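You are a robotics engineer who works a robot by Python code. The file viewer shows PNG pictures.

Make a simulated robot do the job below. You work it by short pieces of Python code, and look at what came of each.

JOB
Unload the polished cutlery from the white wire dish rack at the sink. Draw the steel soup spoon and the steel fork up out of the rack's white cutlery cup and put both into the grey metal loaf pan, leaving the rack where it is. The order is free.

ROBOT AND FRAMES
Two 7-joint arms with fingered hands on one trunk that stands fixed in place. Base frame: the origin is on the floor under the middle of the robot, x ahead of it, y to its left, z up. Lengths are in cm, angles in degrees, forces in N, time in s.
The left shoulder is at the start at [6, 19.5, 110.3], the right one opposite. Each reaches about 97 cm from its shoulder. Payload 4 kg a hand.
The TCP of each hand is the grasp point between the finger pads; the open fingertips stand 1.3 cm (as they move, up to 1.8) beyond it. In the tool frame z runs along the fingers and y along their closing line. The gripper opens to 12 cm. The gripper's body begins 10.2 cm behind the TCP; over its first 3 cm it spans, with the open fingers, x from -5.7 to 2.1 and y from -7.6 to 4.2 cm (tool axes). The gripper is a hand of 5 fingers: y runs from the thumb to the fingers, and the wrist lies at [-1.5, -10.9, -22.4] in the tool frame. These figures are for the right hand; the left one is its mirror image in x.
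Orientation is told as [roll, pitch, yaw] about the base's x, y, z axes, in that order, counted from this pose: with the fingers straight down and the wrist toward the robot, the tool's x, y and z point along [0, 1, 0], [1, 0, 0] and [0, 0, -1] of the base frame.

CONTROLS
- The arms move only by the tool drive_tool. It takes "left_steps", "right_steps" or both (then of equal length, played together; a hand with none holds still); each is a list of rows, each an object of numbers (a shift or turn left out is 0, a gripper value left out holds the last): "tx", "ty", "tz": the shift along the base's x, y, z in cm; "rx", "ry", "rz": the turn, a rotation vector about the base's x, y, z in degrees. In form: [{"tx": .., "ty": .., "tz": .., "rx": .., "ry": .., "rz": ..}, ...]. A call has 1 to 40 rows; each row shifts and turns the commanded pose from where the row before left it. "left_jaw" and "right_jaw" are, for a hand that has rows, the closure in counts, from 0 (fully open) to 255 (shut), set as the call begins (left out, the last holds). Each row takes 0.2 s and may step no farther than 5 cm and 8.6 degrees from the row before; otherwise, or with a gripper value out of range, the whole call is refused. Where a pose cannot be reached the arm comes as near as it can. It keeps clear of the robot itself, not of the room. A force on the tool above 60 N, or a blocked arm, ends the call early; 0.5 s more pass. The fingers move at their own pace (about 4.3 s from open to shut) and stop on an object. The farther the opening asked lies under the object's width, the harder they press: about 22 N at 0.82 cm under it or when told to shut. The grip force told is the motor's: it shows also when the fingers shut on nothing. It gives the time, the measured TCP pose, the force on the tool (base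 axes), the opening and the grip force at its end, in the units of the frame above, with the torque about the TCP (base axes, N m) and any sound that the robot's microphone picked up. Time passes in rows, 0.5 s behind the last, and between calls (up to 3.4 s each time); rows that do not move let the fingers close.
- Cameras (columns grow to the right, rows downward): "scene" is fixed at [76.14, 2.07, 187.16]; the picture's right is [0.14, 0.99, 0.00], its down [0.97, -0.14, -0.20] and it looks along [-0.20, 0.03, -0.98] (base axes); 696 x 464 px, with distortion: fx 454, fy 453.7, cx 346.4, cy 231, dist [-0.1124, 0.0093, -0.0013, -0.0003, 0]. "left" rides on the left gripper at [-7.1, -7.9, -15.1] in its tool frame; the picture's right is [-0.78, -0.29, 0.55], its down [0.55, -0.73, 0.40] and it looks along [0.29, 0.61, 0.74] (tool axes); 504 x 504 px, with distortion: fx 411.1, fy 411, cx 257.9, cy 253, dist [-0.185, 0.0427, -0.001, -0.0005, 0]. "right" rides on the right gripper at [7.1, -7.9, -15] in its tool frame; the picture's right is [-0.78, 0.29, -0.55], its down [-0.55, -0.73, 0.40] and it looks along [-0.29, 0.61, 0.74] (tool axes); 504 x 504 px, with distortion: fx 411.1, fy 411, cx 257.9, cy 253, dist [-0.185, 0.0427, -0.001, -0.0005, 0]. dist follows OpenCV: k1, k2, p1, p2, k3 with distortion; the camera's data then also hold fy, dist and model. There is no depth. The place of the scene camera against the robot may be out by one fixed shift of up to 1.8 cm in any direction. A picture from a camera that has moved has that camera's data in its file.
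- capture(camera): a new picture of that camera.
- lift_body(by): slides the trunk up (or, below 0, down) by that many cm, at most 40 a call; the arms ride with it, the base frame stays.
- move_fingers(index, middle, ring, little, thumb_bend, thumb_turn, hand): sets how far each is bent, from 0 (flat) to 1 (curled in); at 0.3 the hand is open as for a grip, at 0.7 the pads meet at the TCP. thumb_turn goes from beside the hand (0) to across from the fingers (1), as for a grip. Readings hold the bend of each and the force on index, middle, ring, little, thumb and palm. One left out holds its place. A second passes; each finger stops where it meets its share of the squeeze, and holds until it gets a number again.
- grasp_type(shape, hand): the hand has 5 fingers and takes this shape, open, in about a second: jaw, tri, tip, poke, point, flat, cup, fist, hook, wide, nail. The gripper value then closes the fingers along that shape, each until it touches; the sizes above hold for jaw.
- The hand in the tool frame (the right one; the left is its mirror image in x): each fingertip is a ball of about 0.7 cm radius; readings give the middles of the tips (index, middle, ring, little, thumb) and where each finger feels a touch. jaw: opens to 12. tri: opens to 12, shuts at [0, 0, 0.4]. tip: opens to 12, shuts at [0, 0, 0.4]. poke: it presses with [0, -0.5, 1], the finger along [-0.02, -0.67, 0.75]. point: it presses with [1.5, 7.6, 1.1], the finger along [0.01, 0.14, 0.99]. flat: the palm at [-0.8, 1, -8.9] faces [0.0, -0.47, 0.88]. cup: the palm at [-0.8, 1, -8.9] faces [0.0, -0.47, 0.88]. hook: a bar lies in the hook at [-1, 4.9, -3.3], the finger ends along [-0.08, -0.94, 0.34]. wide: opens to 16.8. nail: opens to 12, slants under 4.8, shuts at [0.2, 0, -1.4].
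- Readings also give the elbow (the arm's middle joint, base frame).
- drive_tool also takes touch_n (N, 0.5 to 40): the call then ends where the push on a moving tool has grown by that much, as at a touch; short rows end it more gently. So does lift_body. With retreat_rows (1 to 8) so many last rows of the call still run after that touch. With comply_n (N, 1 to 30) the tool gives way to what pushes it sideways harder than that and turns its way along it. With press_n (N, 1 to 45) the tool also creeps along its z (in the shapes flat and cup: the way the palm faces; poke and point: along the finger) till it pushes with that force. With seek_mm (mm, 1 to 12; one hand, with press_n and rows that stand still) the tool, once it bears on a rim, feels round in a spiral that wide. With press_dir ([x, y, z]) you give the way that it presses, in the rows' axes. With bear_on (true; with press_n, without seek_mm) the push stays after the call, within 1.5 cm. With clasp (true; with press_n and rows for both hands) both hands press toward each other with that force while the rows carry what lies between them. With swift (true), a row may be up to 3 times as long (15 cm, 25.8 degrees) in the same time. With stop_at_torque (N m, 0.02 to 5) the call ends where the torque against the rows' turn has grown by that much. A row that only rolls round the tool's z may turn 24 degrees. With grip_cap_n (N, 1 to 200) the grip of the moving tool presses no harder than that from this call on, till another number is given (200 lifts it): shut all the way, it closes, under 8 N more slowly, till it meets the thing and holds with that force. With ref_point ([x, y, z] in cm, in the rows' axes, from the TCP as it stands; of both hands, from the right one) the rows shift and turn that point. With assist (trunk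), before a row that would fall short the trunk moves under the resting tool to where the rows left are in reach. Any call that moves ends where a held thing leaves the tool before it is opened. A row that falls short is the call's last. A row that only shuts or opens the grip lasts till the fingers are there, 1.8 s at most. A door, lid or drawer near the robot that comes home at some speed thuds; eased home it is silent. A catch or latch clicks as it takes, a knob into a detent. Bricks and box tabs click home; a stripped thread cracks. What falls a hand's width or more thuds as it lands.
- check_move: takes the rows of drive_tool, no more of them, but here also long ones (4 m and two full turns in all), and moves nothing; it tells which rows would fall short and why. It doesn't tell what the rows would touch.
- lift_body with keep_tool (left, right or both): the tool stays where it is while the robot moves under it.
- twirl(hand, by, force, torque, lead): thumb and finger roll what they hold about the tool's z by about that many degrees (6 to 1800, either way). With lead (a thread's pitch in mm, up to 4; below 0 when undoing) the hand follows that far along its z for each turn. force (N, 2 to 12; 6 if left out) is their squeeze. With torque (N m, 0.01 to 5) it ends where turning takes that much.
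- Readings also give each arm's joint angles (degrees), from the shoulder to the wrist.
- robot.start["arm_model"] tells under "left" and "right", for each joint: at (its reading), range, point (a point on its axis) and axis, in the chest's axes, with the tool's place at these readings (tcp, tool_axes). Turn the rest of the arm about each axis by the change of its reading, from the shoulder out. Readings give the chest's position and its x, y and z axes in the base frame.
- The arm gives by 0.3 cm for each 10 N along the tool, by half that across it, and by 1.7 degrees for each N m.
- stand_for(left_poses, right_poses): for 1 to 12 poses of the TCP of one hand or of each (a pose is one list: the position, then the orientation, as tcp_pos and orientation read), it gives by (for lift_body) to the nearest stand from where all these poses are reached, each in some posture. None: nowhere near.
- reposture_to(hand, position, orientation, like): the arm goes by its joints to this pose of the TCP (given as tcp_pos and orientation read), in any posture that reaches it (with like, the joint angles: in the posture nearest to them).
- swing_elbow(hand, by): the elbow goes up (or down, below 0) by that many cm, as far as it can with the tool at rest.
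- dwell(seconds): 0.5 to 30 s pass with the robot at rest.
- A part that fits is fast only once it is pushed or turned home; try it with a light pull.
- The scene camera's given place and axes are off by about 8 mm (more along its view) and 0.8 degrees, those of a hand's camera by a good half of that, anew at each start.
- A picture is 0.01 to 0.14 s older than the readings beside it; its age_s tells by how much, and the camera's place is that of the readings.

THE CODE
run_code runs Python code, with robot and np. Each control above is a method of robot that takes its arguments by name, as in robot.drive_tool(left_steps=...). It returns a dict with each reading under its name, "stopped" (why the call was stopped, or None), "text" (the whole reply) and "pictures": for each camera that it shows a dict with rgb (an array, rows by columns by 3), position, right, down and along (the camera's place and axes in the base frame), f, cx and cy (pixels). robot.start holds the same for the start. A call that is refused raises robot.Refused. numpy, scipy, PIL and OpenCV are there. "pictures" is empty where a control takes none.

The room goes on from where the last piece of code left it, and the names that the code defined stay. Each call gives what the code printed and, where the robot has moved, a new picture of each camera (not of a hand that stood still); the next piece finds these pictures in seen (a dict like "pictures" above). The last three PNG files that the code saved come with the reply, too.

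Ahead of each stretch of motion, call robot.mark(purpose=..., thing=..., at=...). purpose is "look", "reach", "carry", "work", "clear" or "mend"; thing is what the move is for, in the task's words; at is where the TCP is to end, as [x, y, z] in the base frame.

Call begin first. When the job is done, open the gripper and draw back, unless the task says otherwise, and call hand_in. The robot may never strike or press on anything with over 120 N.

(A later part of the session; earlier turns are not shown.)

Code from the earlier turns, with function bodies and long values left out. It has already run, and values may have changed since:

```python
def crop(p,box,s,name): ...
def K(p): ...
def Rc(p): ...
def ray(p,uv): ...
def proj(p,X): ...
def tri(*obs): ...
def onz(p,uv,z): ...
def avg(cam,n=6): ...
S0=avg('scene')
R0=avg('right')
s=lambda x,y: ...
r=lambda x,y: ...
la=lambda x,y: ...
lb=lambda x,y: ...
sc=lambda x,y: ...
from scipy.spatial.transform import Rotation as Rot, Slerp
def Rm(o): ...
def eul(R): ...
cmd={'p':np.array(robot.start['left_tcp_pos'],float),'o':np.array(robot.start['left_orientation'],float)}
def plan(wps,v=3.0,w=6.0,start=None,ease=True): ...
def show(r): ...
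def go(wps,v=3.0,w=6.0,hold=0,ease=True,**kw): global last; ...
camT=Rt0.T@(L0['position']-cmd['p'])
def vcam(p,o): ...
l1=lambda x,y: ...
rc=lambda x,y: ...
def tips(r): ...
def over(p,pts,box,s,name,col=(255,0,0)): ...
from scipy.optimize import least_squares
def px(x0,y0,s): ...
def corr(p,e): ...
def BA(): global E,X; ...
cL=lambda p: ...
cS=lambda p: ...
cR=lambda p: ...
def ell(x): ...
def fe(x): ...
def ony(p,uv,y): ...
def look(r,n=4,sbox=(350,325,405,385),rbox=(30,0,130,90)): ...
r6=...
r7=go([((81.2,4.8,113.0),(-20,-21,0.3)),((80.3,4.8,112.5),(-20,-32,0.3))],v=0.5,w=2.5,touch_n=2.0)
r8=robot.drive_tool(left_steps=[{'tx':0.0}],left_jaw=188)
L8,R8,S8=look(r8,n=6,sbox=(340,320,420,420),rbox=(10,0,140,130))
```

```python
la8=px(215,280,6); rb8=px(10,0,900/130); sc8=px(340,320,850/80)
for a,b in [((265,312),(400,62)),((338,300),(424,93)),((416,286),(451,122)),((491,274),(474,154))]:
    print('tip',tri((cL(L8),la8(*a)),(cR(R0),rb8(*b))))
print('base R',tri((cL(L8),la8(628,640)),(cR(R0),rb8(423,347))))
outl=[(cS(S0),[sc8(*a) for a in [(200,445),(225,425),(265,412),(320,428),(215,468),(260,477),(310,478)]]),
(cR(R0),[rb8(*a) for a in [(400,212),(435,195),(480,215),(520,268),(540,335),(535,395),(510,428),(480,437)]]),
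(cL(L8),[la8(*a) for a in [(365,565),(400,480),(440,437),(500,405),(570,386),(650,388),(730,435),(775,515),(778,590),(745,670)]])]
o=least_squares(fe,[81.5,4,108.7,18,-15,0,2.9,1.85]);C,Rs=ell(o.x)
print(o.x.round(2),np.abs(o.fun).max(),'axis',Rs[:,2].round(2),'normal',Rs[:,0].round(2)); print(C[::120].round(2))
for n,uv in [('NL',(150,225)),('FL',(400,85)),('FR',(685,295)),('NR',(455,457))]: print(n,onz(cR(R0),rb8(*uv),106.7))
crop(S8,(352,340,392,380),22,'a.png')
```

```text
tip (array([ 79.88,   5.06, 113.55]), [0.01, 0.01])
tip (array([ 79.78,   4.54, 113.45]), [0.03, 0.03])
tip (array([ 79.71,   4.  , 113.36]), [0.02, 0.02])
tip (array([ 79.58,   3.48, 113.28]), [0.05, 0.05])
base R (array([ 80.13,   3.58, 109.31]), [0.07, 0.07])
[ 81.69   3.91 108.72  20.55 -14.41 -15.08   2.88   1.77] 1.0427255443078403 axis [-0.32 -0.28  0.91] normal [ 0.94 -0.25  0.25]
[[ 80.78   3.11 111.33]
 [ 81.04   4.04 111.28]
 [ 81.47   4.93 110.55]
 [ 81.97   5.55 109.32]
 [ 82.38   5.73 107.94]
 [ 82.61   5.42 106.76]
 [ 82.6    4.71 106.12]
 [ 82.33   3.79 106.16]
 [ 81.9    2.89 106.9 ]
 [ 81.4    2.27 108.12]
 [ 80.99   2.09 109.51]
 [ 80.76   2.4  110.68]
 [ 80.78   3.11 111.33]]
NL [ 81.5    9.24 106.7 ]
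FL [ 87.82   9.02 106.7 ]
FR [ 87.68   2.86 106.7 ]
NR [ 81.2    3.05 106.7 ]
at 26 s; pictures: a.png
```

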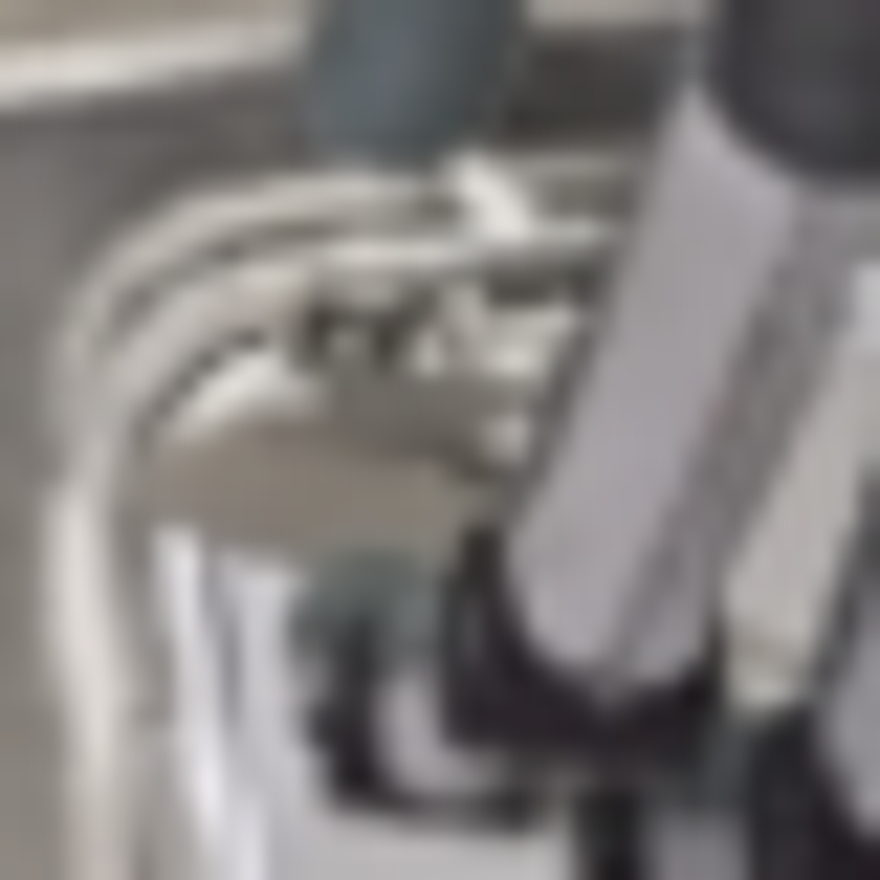

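```python
robot.mark(purpose='reach',thing='steel fork and steel soup spoon',at=[80.9,4.3,109.8])
r9=go([((80.95,4.25,109.75),(-20,-15,-10))],v=0.5,w=3,touch_n=2.0)
L9,R9,S9=look(r9,n=4,sbox=(345,325,405,385),rbox=(10,0,140,130))
```

```text
clock: 28.8
left_tcp_pos: [80.98, 4.24, 109.72]
left_orientation: [-20.1, -15.0, -10.6]
left_ft_force: [0.3, -0.8, 0.4]
left_moment: [0.02, 0.04, 0.03]
left_width: 3.01
left_gripper_force: 0.1
left_shape: tri
left_bend: [0.59, 0.59, 0.95, 0.96, 0.6, 1.0]
left_finger forces: [0.0, 0.1, 0.1, 0.1, 0.0, 0.1]
left_fingertips: [[-0.9, 2.23, 0.48], [1.02, 2.29, 0.56], [2.36, -0.96, -6.61], [3.66, -1.1, -7.25], [0.01, -2.24, 0.32]]
left_joint angles: [5.5, 43.3, 30.2, 77.4, -48.9, 20.3, 33.4]
left_elbow: [32.65, 28.18, 132.35]
left joints allow a turn about the tool's z of: [60.0, -80.0]
trunk travel left (down, up): [-52.5, 6.5]
chest position: [0.18, -0.02, 110.21]
stopped None
[[ 82.95   2.84 110.16]
 [ 83.52   4.54 109.47]
 [ 79.52   9.08 114.68]
 [ 79.61  10.53 114.8 ]
 [ 78.91   4.52 108.85]]
at 29 s; pictures: scene, left, a.png, b.png, c.png
```

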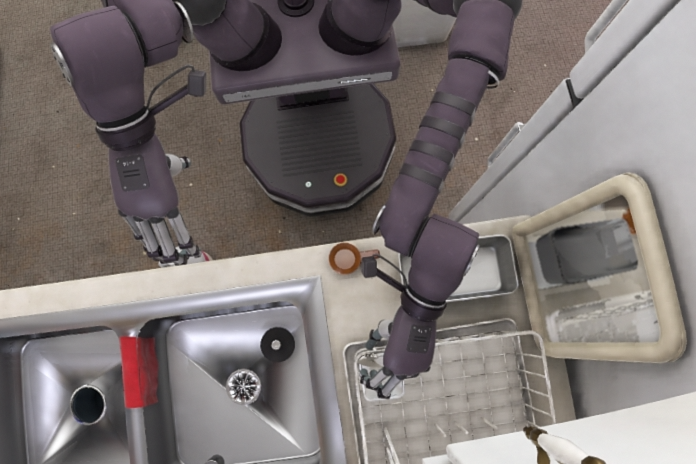

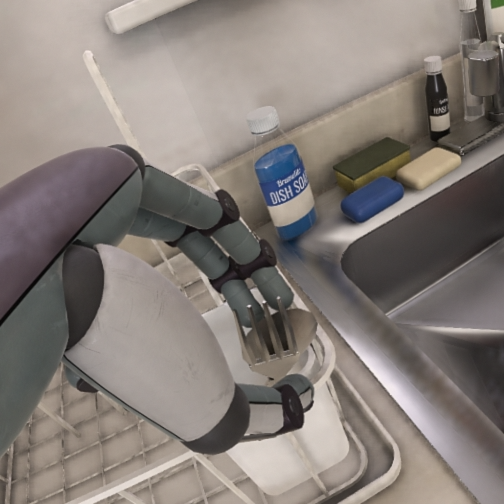

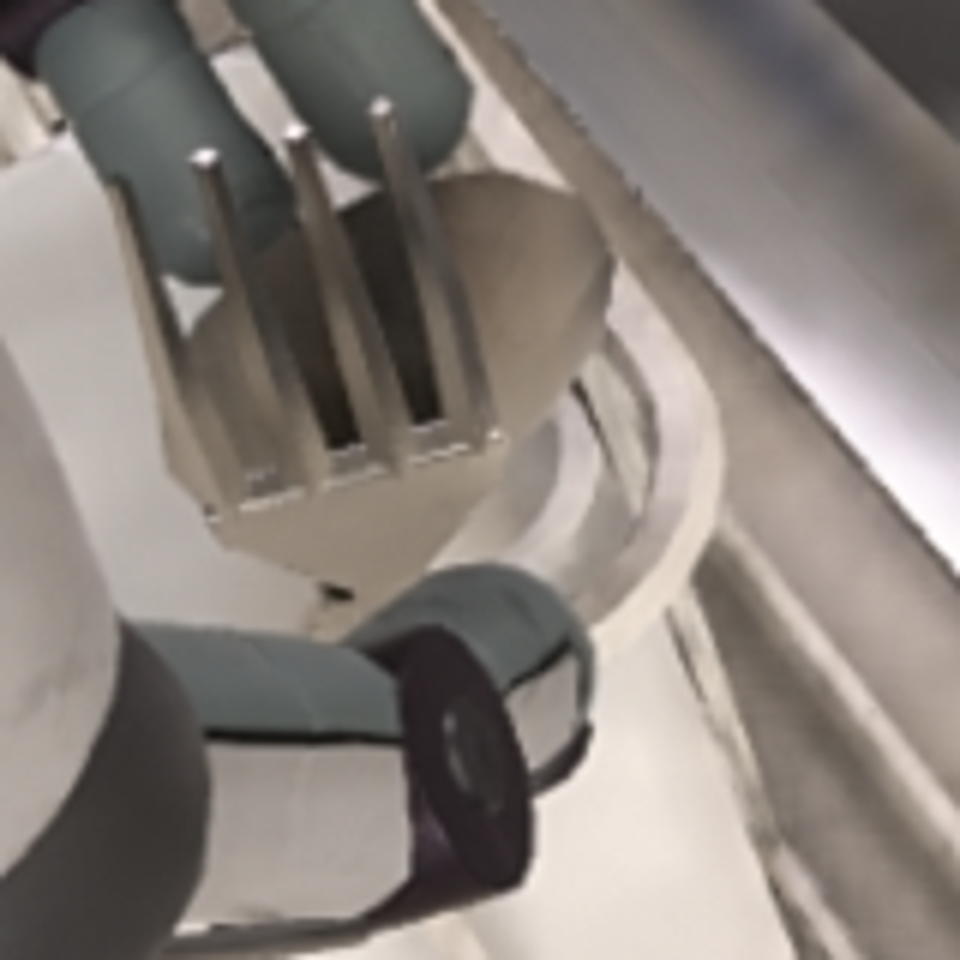

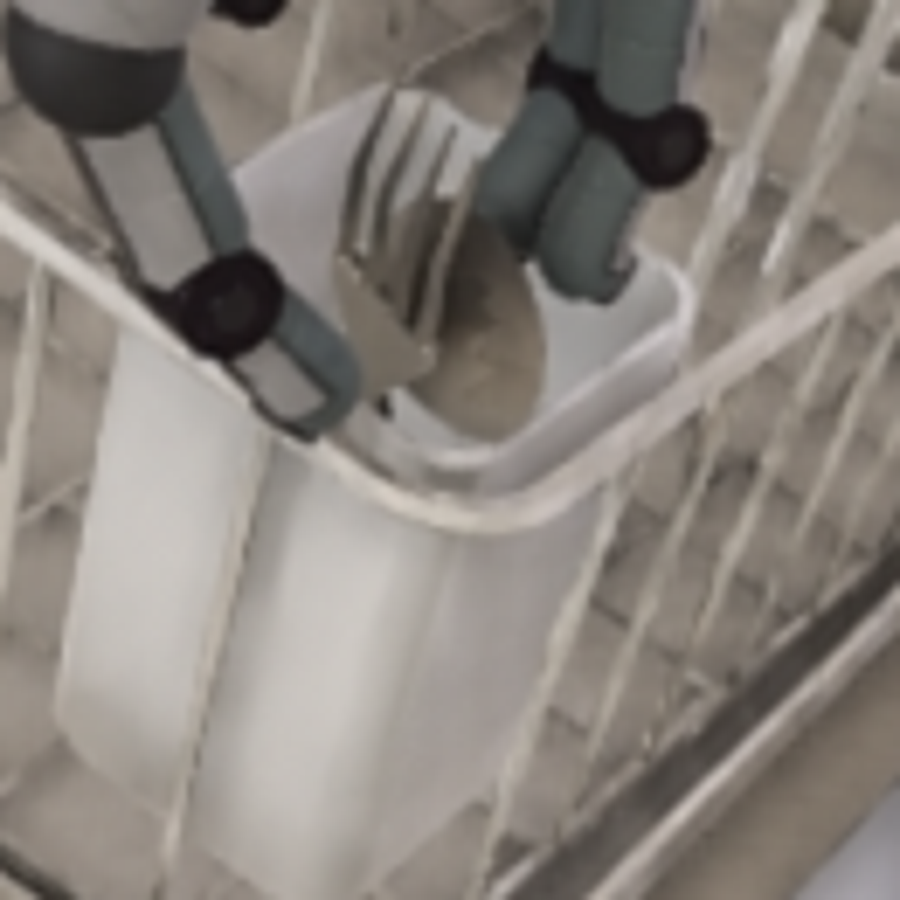

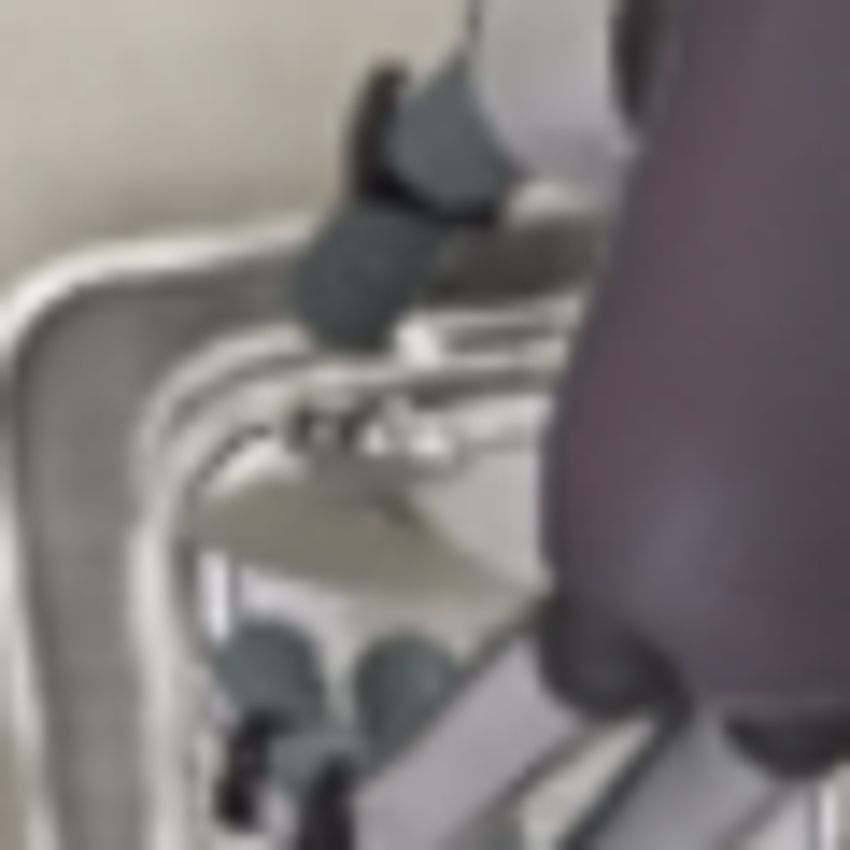

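```python
r10=robot.drive_tool(left_steps=[{'tx':0.0}],left_jaw=255,grip_cap_n=12); show(r10)
L10,R10,S10=look(r10,n=4,sbox=(345,325,405,385),rbox=(10,0,140,130))
```

```text
clock: 33.9
left_tcp_pos: [80.99, 4.23, 109.72]
left_orientation: [-20.1, -15.1, -10.6]
left_ft_force: [0.3, -0.3, -0.2]
left_mean force: [-0.1, 0.07, -0.45]
left_moment: [-0.02, -0.02, 0.01]
left_width: 0.61
left_gripper_force: 11.8
left_shape: tri
left_bend: [0.69, 0.68, 1.0, 1.0, 0.67, 1.0]
left_finger forces: [6.7, 5.1, 0.0, 0.1, 12.0, 0.0]
left_fingertips: [[-0.93, 0.8, 0.5], [0.86, 1.08, 0.41], [2.52, -0.58, -7.82], [3.77, -0.65, -8.37], [0.02, -1.34, 0.42]]
left_touch: [[-0.94, 0.39, 0.59], [0.93, 0.59, 0.41], -, -, [0.05, -0.69, 0.41]]
left_joint angles: [5.5, 43.3, 30.2, 77.4, -48.9, 20.3, 33.4]
left_elbow: [32.65, 28.18, 132.35]
left joints allow a turn about the tool's z of: [60.0, -80.0]
trunk travel left (down, up): [-52.5, 6.5]
chest position: [0.18, -0.02, 110.21]
stopped None
[[ 81.6    3.05 109.78]
 [ 82.31   4.66 109.34]
 [ 79.71   9.61 115.82]
 [ 79.87  10.97 115.89]
 [ 79.8    4.33 108.98]]
at 35 s; pictures: scene, left, a.png, b.png, c.png
```

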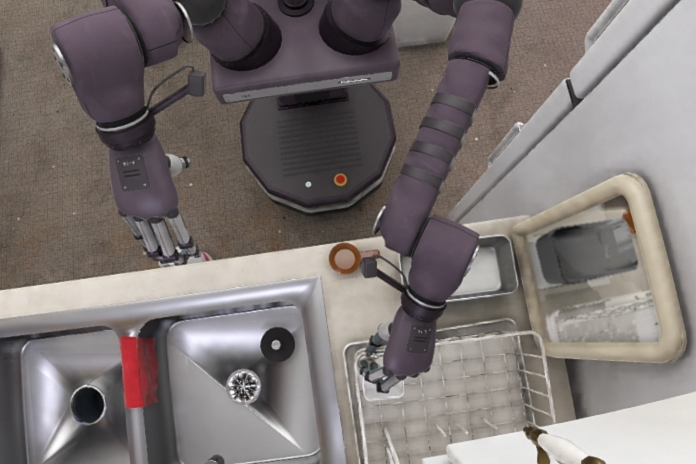

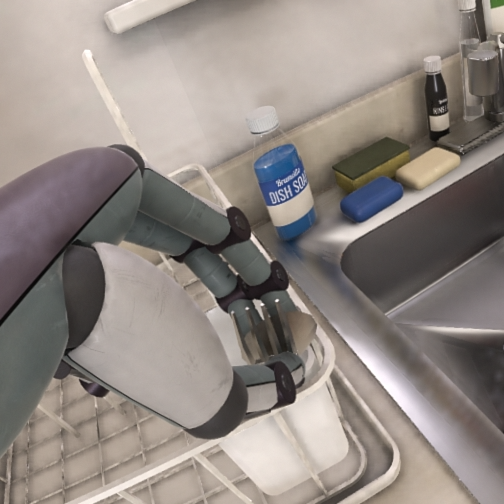

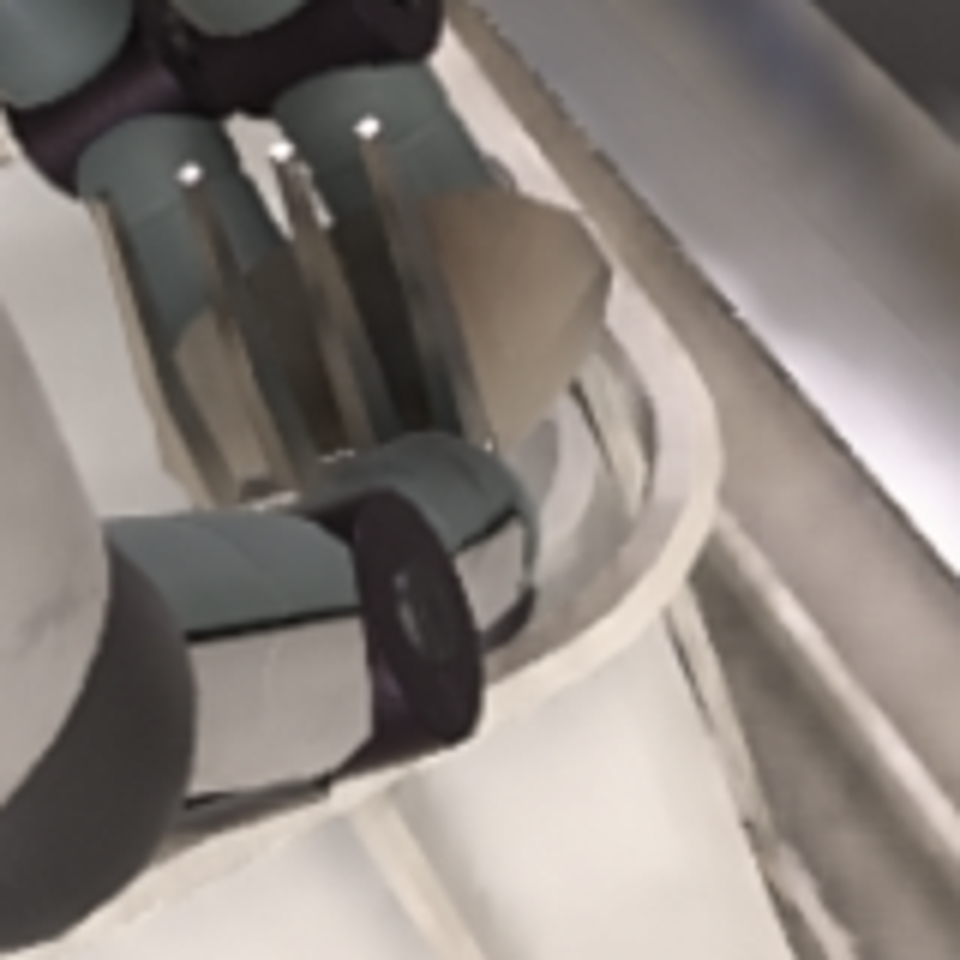

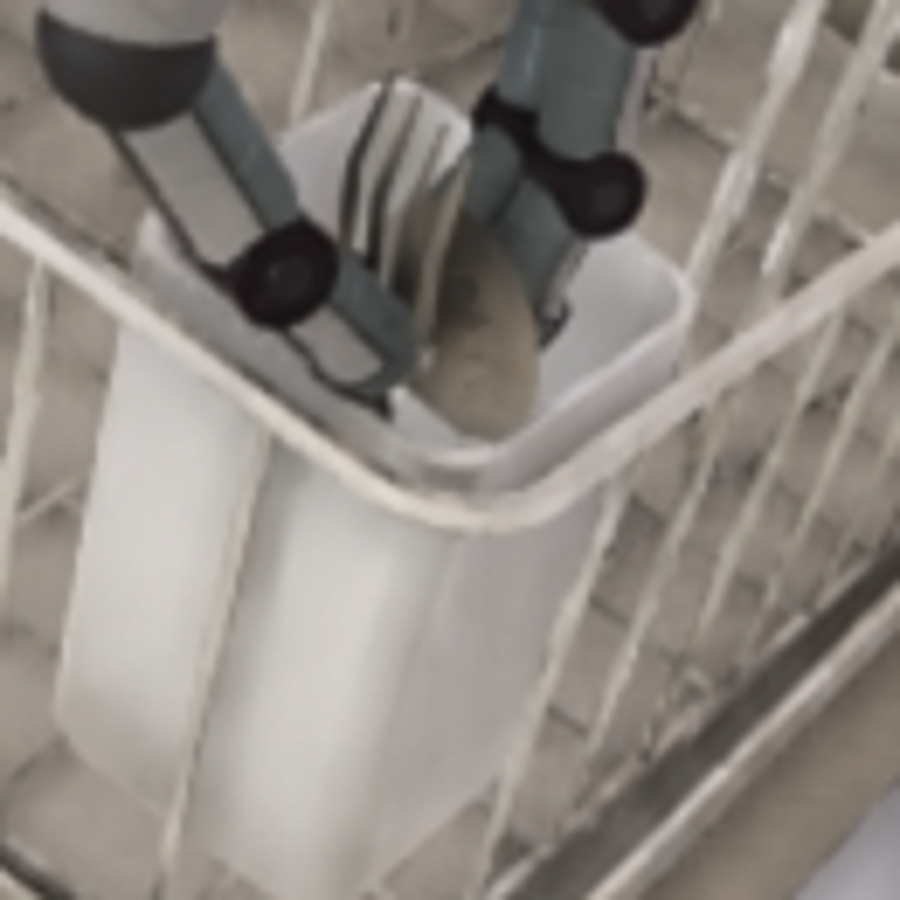

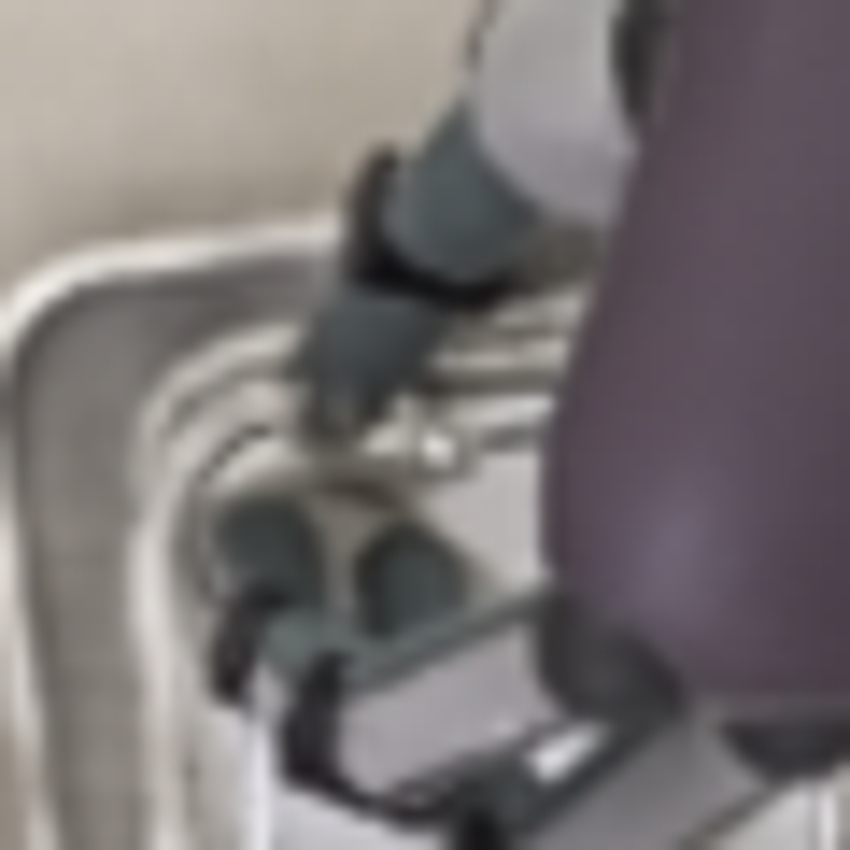

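```python
robot.mark(purpose='carry',thing='steel fork and steel soup spoon',at=[67.7,19.5,97])
r11=go([((81.0,3.9,114),(-20,-15,-10)),((79.7,3.7,124.3),(-20,-15,-10))],v=1.6)
L11,R11,S11=look(r11,n=4,sbox=(335,300,435,410),rbox=(10,0,140,130))
crop(L11,(220,280,420,480),5,'a.png')
```

```text
clock: 37.9
left_tcp_pos: [79.66, 3.56, 124.28]
left_orientation: [-20.1, -15.1, -10.6]
left_ft_force: [-0.5, 0.0, -1.9]
left_moment: [-0.02, 0.01, 0.03]
left_width: 0.55
left_gripper_force: 11.9
left_shape: tri
left_bend: [0.68, 0.68, 1.0, 1.0, 0.67, 1.0]
left_finger forces: [7.0, 4.7, 0.1, 0.1, 11.9, 0.1]
left_fingertips: [[-0.93, 0.8, 0.5], [0.86, 1.08, 0.41], [2.52, -0.58, -7.82], [3.77, -0.65, -8.37], [0.02, -1.34, 0.42]]
left_touch: [[-0.92, 0.4, 0.51], [0.86, 0.46, 0.37], -, -, [-0.08, -0.72, 0.42]]
left_joint angles: [1.0, 41.0, 39.2, 60.2, -43.7, 41.6, 26.4]
left_elbow: [31.19, 25.99, 133.91]
left joints allow a turn about the tool's z of: [40.0, -60.0]
trunk travel left (down, up): [-52.5, 6.5]
chest position: [0.17, -0.03, 110.21]
stopped None
[[ 80.27   2.38 124.34]
 [ 80.98   3.99 123.9 ]
 [ 78.38   8.94 130.38]
 [ 78.54  10.3  130.45]
 [ 78.47   3.66 123.54]]
at 38 s; pictures: scene, left, b.png, c.png, a.png
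```

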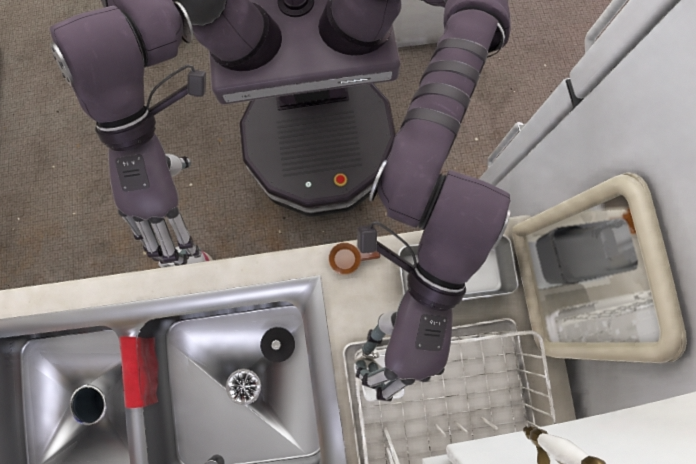

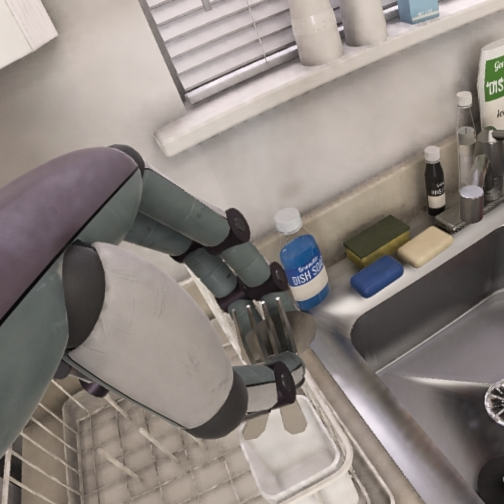

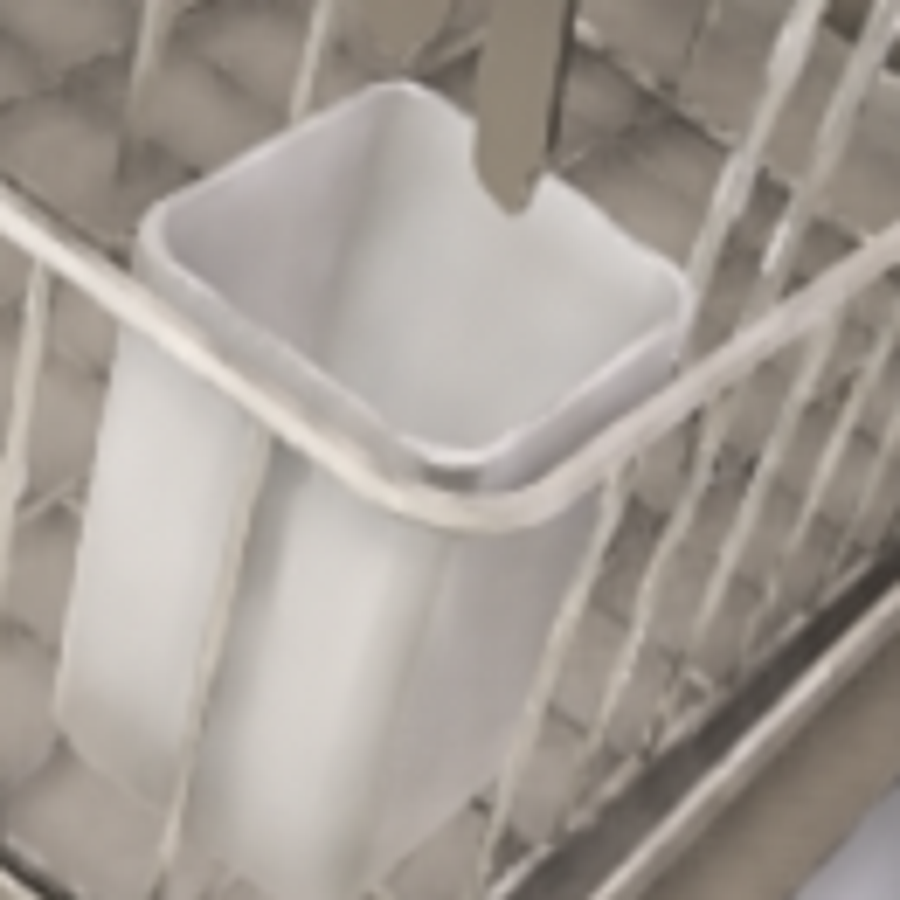

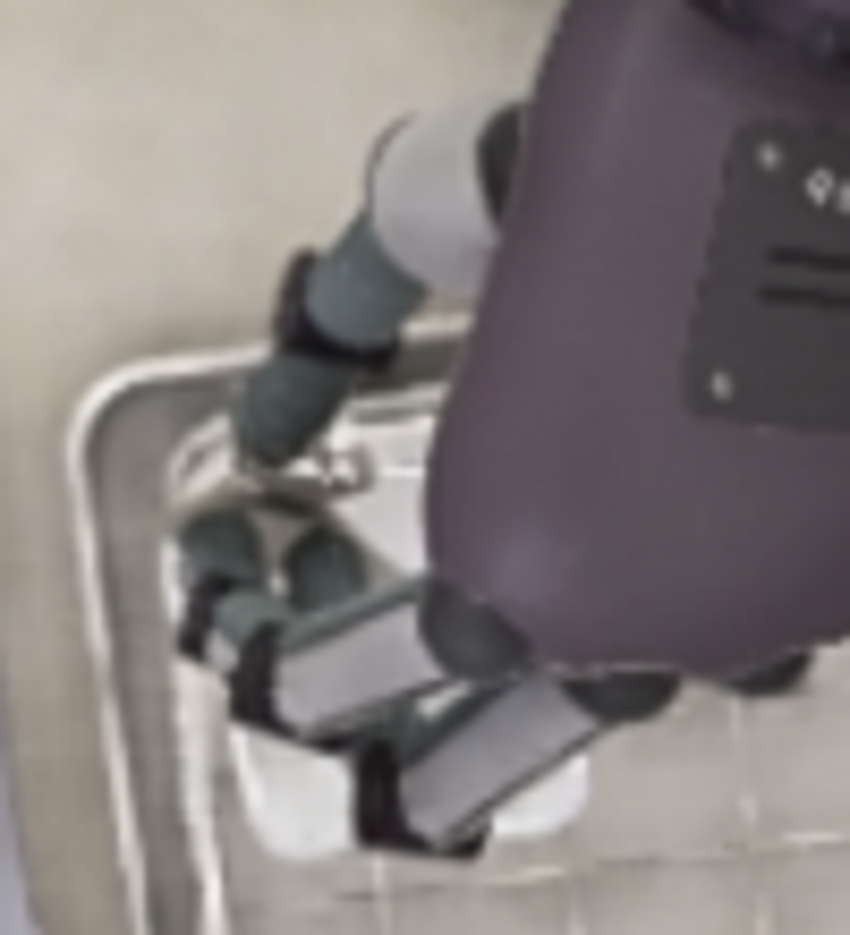

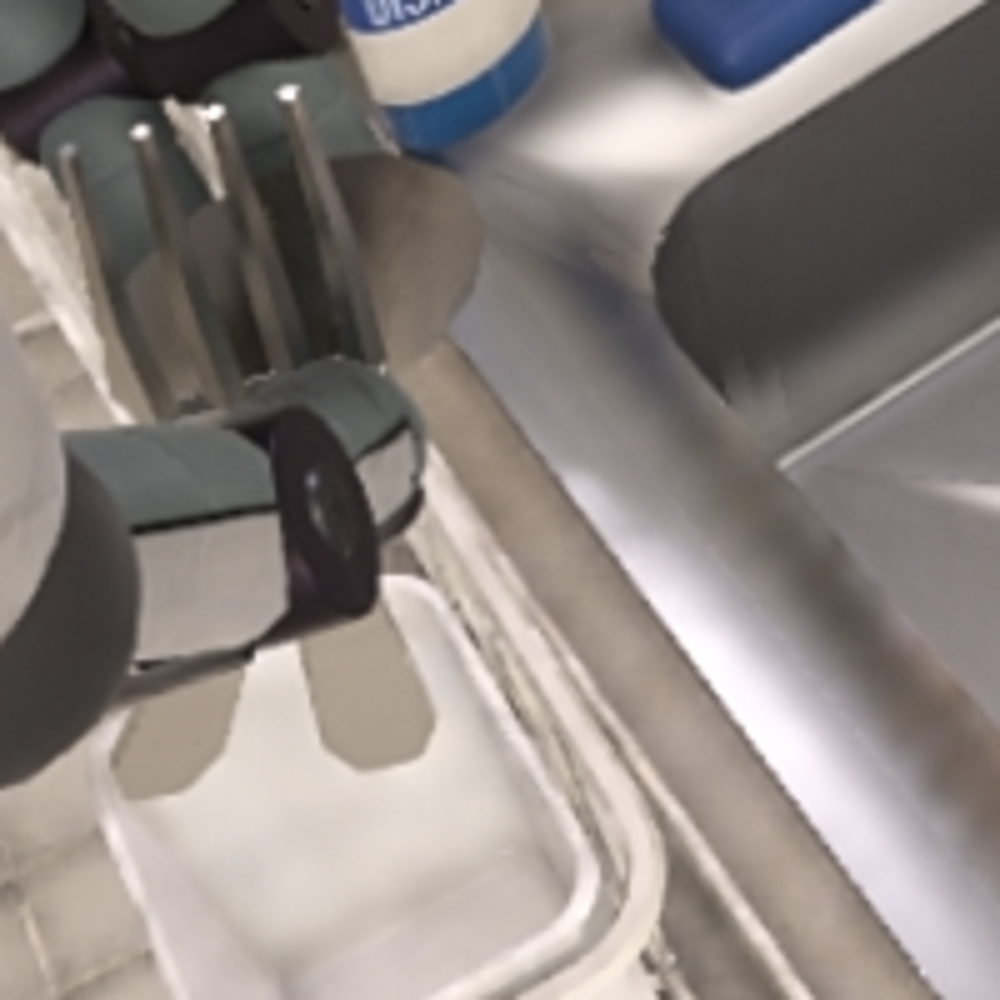

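```python
l11=px(220,280,5)
fe_,e1=tri((cL(L11),l11(385,770)),(cR(R0),rb8(507,210)));se_,e2=tri((cL(L11),l11(155,797)),(cR(R0),rb8(395,62)))
print(fe_,e1,se_,e2)
Rn=Rm(r11['left_orientation']);pn=np.array(r11['left_tcp_pos'])
fT=Rn.T@(fe_-pn);sT=Rn.T@(se_-pn);print(fT,sT)
R10m=Rm(r10['left_orientation']);p10=np.array(r10['left_tcp_pos'])
tipT=R10m.T@(np.array([79.6,4.3,113.4])-p10);stipT=R10m.T@(np.array([80.7,3.1,111.3])-p10);print(tipT,stipT)
print('rim',[onz(cS(S0),sc(*uv),97.8) for uv in [(110,200),(160,587),(918,497),(858,120),(117,390),(905,310),(480,150),(550,552)]])
print('bottom',[onz(cS(S0),sc(*uv),91.6) for uv in [(128,262),(170,560),(803,483),(762,195),(140,410),(793,330)]])
print('scoop',onz(cS(S0),(345,258),95),onz(cS(S0),(379,254),95))
def where(p,o):
    R=Rm(o);p=np.array(p,float)
    print(p,o,{n:(p+R@np.array(v)).round(1).tolist() for n,v in dict(fork=fT,spoon=sT,tines=tipT,cam=camT,wrist=[1.5,-10.9,-22.4],thumbb=[-1.5,-5.5,-6],knuck=[-2.4,4.2,-6]).items()})
for p,o in [((67.7,19.3,97.5),(50,0,0)),((67.7,19.3,96.5),(55,0,0)),((67.7,19.3,98.5),(45,0,0)),((67.7,19.3,97.5),(50,15,-10))]: where(p,o)
```

```text
[ 83.78   4.69 109.18] [0.04, 0.04] [ 85.53   8.07 108.89] [0.02, 0.02]
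[ 7.10881741 -0.2244377  13.98841102] [10.72565156  0.76047307 13.26767423]
[-1.51997531 -0.37288148 -3.6097139 ] [-1.62430937  0.33707594 -1.05137951]
rim [array([61.91, 13.83, 97.8 ]), array([72.79, 13.43, 97.8 ]), array([73.59, 34.96, 97.8 ]), array([62.79, 35.49, 97.8 ]), array([67.23, 13.14, 97.8 ]), array([68.36, 35.69, 97.8 ]), array([62.04, 24.48, 97.8 ]), array([73.48, 24.32, 97.8 ])]
bottom [array([62.93, 14.9 , 91.6 ]), array([71.89, 14.66, 91.6 ]), array([72.53, 33.88, 91.6 ]), array([63.77, 34.4 , 91.6 ]), array([67.37, 14.51, 91.6 ]), array([67.96, 34.51, 91.6 ])]
scoop [61.88  2.82 95.  ] [62.07  9.75 95.  ]
[67.7 19.3 97.5] (50, 0, 0) {'fork': [67.5, 34.6, 94.0], 'spoon': [68.5, 36.4, 97.2], 'tines': [67.3, 15.6, 98.7], 'cam': [59.8, 3.1, 101.9], 'wrist': [56.8, 3.1, 113.0], 'thumbb': [62.2, 13.7, 100.2], 'knuck': [71.9, 13.2, 99.5]}
[67.7 19.3 96.5] (55, 0, 0) {'fork': [67.5, 34.8, 94.3], 'spoon': [68.5, 36.3, 97.7], 'tines': [67.3, 15.5, 97.3], 'cam': [59.8, 2.7, 99.5], 'wrist': [56.8, 1.8, 110.6], 'thumbb': [62.2, 13.5, 98.7], 'knuck': [71.9, 13.0, 98.0]}
[67.7 19.3 98.5] (45, 0, 0) {'fork': [67.5, 34.2, 93.6], 'spoon': [68.5, 36.3, 96.7], 'tines': [67.3, 15.7, 100.0], 'cam': [59.8, 3.5, 104.3], 'wrist': [56.8, 4.5, 115.4], 'thumbb': [62.2, 14.0, 101.7], 'knuck': [71.9, 13.4, 101.0]}
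[67.7 19.3 97.5] (50, 15, -10) {'fork': [69.2, 34.5, 94.1], 'spoon': [71.3, 36.0, 97.0], 'tines': [67.0, 15.6, 98.7], 'cam': [58.5, 4.4, 103.8], 'wrist': [58.5, 4.5, 115.3], 'thumbb': [62.2, 14.6, 101.5], 'knuck': [71.1, 12.5, 98.4]}
at 38 s; pictures: none, as the robot has not moved
```

```python
W=[((73,8,123.8),(-5,-8,-12)),((67.2,15,112),(25,-2,-15)),((65.9,17.8,101.5),(44,0,-15))]
rows=plan(W+[((65.9,18.2,97.5),(44,0,-15))],v=2.5,w=5)
print(len(rows)); print(robot.check_move(left_steps=rows)['text'])
p=cmd['p'].copy();R=Rm(cmd['o'])
for w in rows:
    p=p+[w['tx'],w['ty'],w['tz']];R=Rot.from_rotvec([w['rx'],w['ry'],w['rz']],degrees=True).as_matrix()@R
    print(p.round(1),(p+R@fT).round(1),(p+R@sT).round(1),(p+R@tipT).round(1))
where((65.9,18.2,97.5),(44,0,-15))
```

```text
20
every row is in reach
left fingertips at the last pose, as now bent (base frame): [[66.5, 17.6, 96.5], [67.1, 18.8, 97.9], [64.4, 14.8, 104.9], [64.4, 15.4, 106.2], [64.7, 18.8, 97.3]]
[ 78.6   4.3 124.3] [ 82.5   6.1 109.2] [ 84.2   9.5 109. ] [ 77.3   4.2 128. ]
[ 77.4   5.  124.2] [ 81.    7.5 109.2] [ 82.7  10.9 109.1] [ 76.1   4.8 128. ]
[ 75.9   5.9 124.2] [ 79.3   9.2 109.2] [ 81.   12.6 109.3] [ 74.7   5.4 127.9]
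[ 74.5   6.8 124. ] [ 77.7  11.  109.2] [ 79.3  14.4 109.5] [ 73.3   6.1 127.7]
[ 73.2   7.8 123.8] [ 76.2  13.  109.3] [ 77.9  16.4 109.8] [ 72.1   6.9 127.5]
[ 72.1   8.9 123.4] [ 75.   15.1 109.3] [ 76.7  18.5 110. ] [ 71.    7.7 127. ]
[ 71.   10.  122.3] [ 73.9  17.3 108.7] [ 75.6  20.6 109.7] [ 69.9   8.5 125.7]
[ 70.   11.2 120.5] [ 72.9  19.6 107.6] [ 74.6  22.7 108.9] [ 68.8   9.4 123.9]
[ 69.   12.3 118.4] [ 72.1  21.8 106.2] [ 73.7  24.8 107.8] [ 67.9  10.3 121.6]
[ 68.2  13.4 116. ] [ 71.4  23.8 104.7] [ 73.   26.7 106.5] [ 67.1  11.1 119. ]
[ 67.6  14.4 113.7] [ 70.8  25.7 103.3] [ 72.5  28.4 105.3] [ 66.4  11.8 116.4]
[ 67.1  15.2 111.5] [ 70.4  27.3 102.1] [ 72.1  29.9 104.3] [ 65.9  12.4 114.1]
[ 66.7  15.9 109.4] [ 70.1  28.8 101.1] [ 71.7  31.2 103.6] [ 65.5  13.  111.7]
[ 66.4  16.5 107.3] [ 69.9  30.1 100.2] [ 71.4  32.3 102.9] [ 65.1  13.4 109.3]
[ 66.1  17.1 105.2] [69.7 31.1 99.2] [ 71.2  33.1 102.1] [ 64.8  13.8 107. ]
[ 66.   17.5 103.3] [69.6 31.8 97.9] [ 71.1  33.6 100.9] [ 64.7  14.2 104.9]
[ 65.9  17.8 101.5] [69.5 32.2 96.4] [71.  34.  99.4] [ 64.6  14.4 103.1]
[ 65.9  18.  100. ] [69.5 32.4 94.8] [71.  34.1 97.9] [ 64.6  14.6 101.5]
[65.9 18.1 98.6] [69.5 32.5 93.5] [71.  34.3 96.5] [ 64.6  14.7 100.1]
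[65.9 18.2 97.5] [69.5 32.6 92.4] [71.  34.4 95.4] [64.6 14.8 99. ]
[65.9 18.2 97.5] (44, 0, -15) {'fork': [69.5, 32.6, 92.4], 'spoon': [71.0, 34.4, 95.4], 'tines': [64.6, 14.8, 99.0], 'cam': [54.3, 5.1, 103.6], 'wrist': [51.6, 7.0, 114.7], 'thumbb': [59.2, 14.6, 100.8], 'knuck': [68.4, 11.4, 100.1]}
at 38 s; pictures: scene
```

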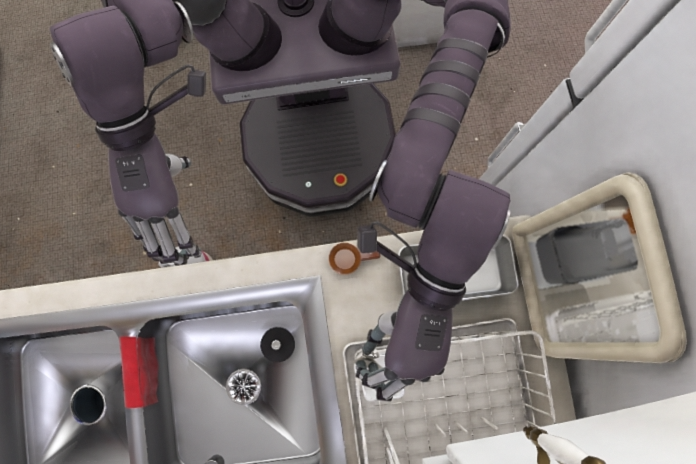

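```python
robot.mark(purpose='carry',thing='steel fork and steel soup spoon',at=[66.6,18.1,97.5])
r12=go([((73,8,124.0),(-5,-8,-11)),((67.6,15,112),(25,-2,-12)),((66.6,17.7,101.8),(44,0,-12))],v=2.5,w=5)
L12,R12,S12=look(r12,n=5,sbox=(380,205,540,345),rbox=(0,0,200,300))
crop(L12,(150,280,374,504),4.5,'a.png')
Rn=Rm(r12['left_orientation']);pn=np.array(r12['left_tcp_pos'])
over(cS(S12),[(pn+Rn@v,0) for v in (fT,sT,tipT,stipT)],(380,205,540,345),7,'c.png')
```

```text
clock: 42.0
left_tcp_pos: [66.56, 17.58, 101.89]
left_orientation: [43.6, 0.1, -12.3]
left_ft_force: [-1.0, -0.3, -1.1]
left_moment: [-0.03, -0.03, -0.01]
left_width: 0.55
left_gripper_force: 11.6
left_shape: tri
left_bend: [0.68, 0.68, 1.0, 1.0, 0.67, 1.0]
left_finger forces: [7.0, 4.8, 0.1, 0.0, 11.8, 0.0]
left_fingertips: [[-0.93, 0.8, 0.5], [0.94, 1.1, 0.58], [2.52, -0.58, -7.82], [3.77, -0.65, -8.37], [0.03, -1.13, 0.38]]
left_touch: [[-0.74, 0.41, 0.52], [0.9, 0.63, 0.37], -, -, [0.01, -0.68, 0.36]]
left_joint angles: [-8.9, 32.1, 9.5, 115.6, -107.0, 56.4, 67.1]
left_elbow: [27.41, 25.54, 137.98]
left joints allow a turn about the tool's z of: [140.0, -160.0]
trunk travel left (down, up): [-52.5, 6.5]
chest position: [0.13, -0.03, 110.3]
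stopped None
[[ 67.27  17.09 100.89]
 [ 67.87  18.4  102.12]
 [ 65.25  14.21 109.29]
 [ 65.29  14.74 110.55]
 [ 65.52  18.1  101.64]]
at 42 s; pictures: scene, left, b.png, a.png, c.png
```

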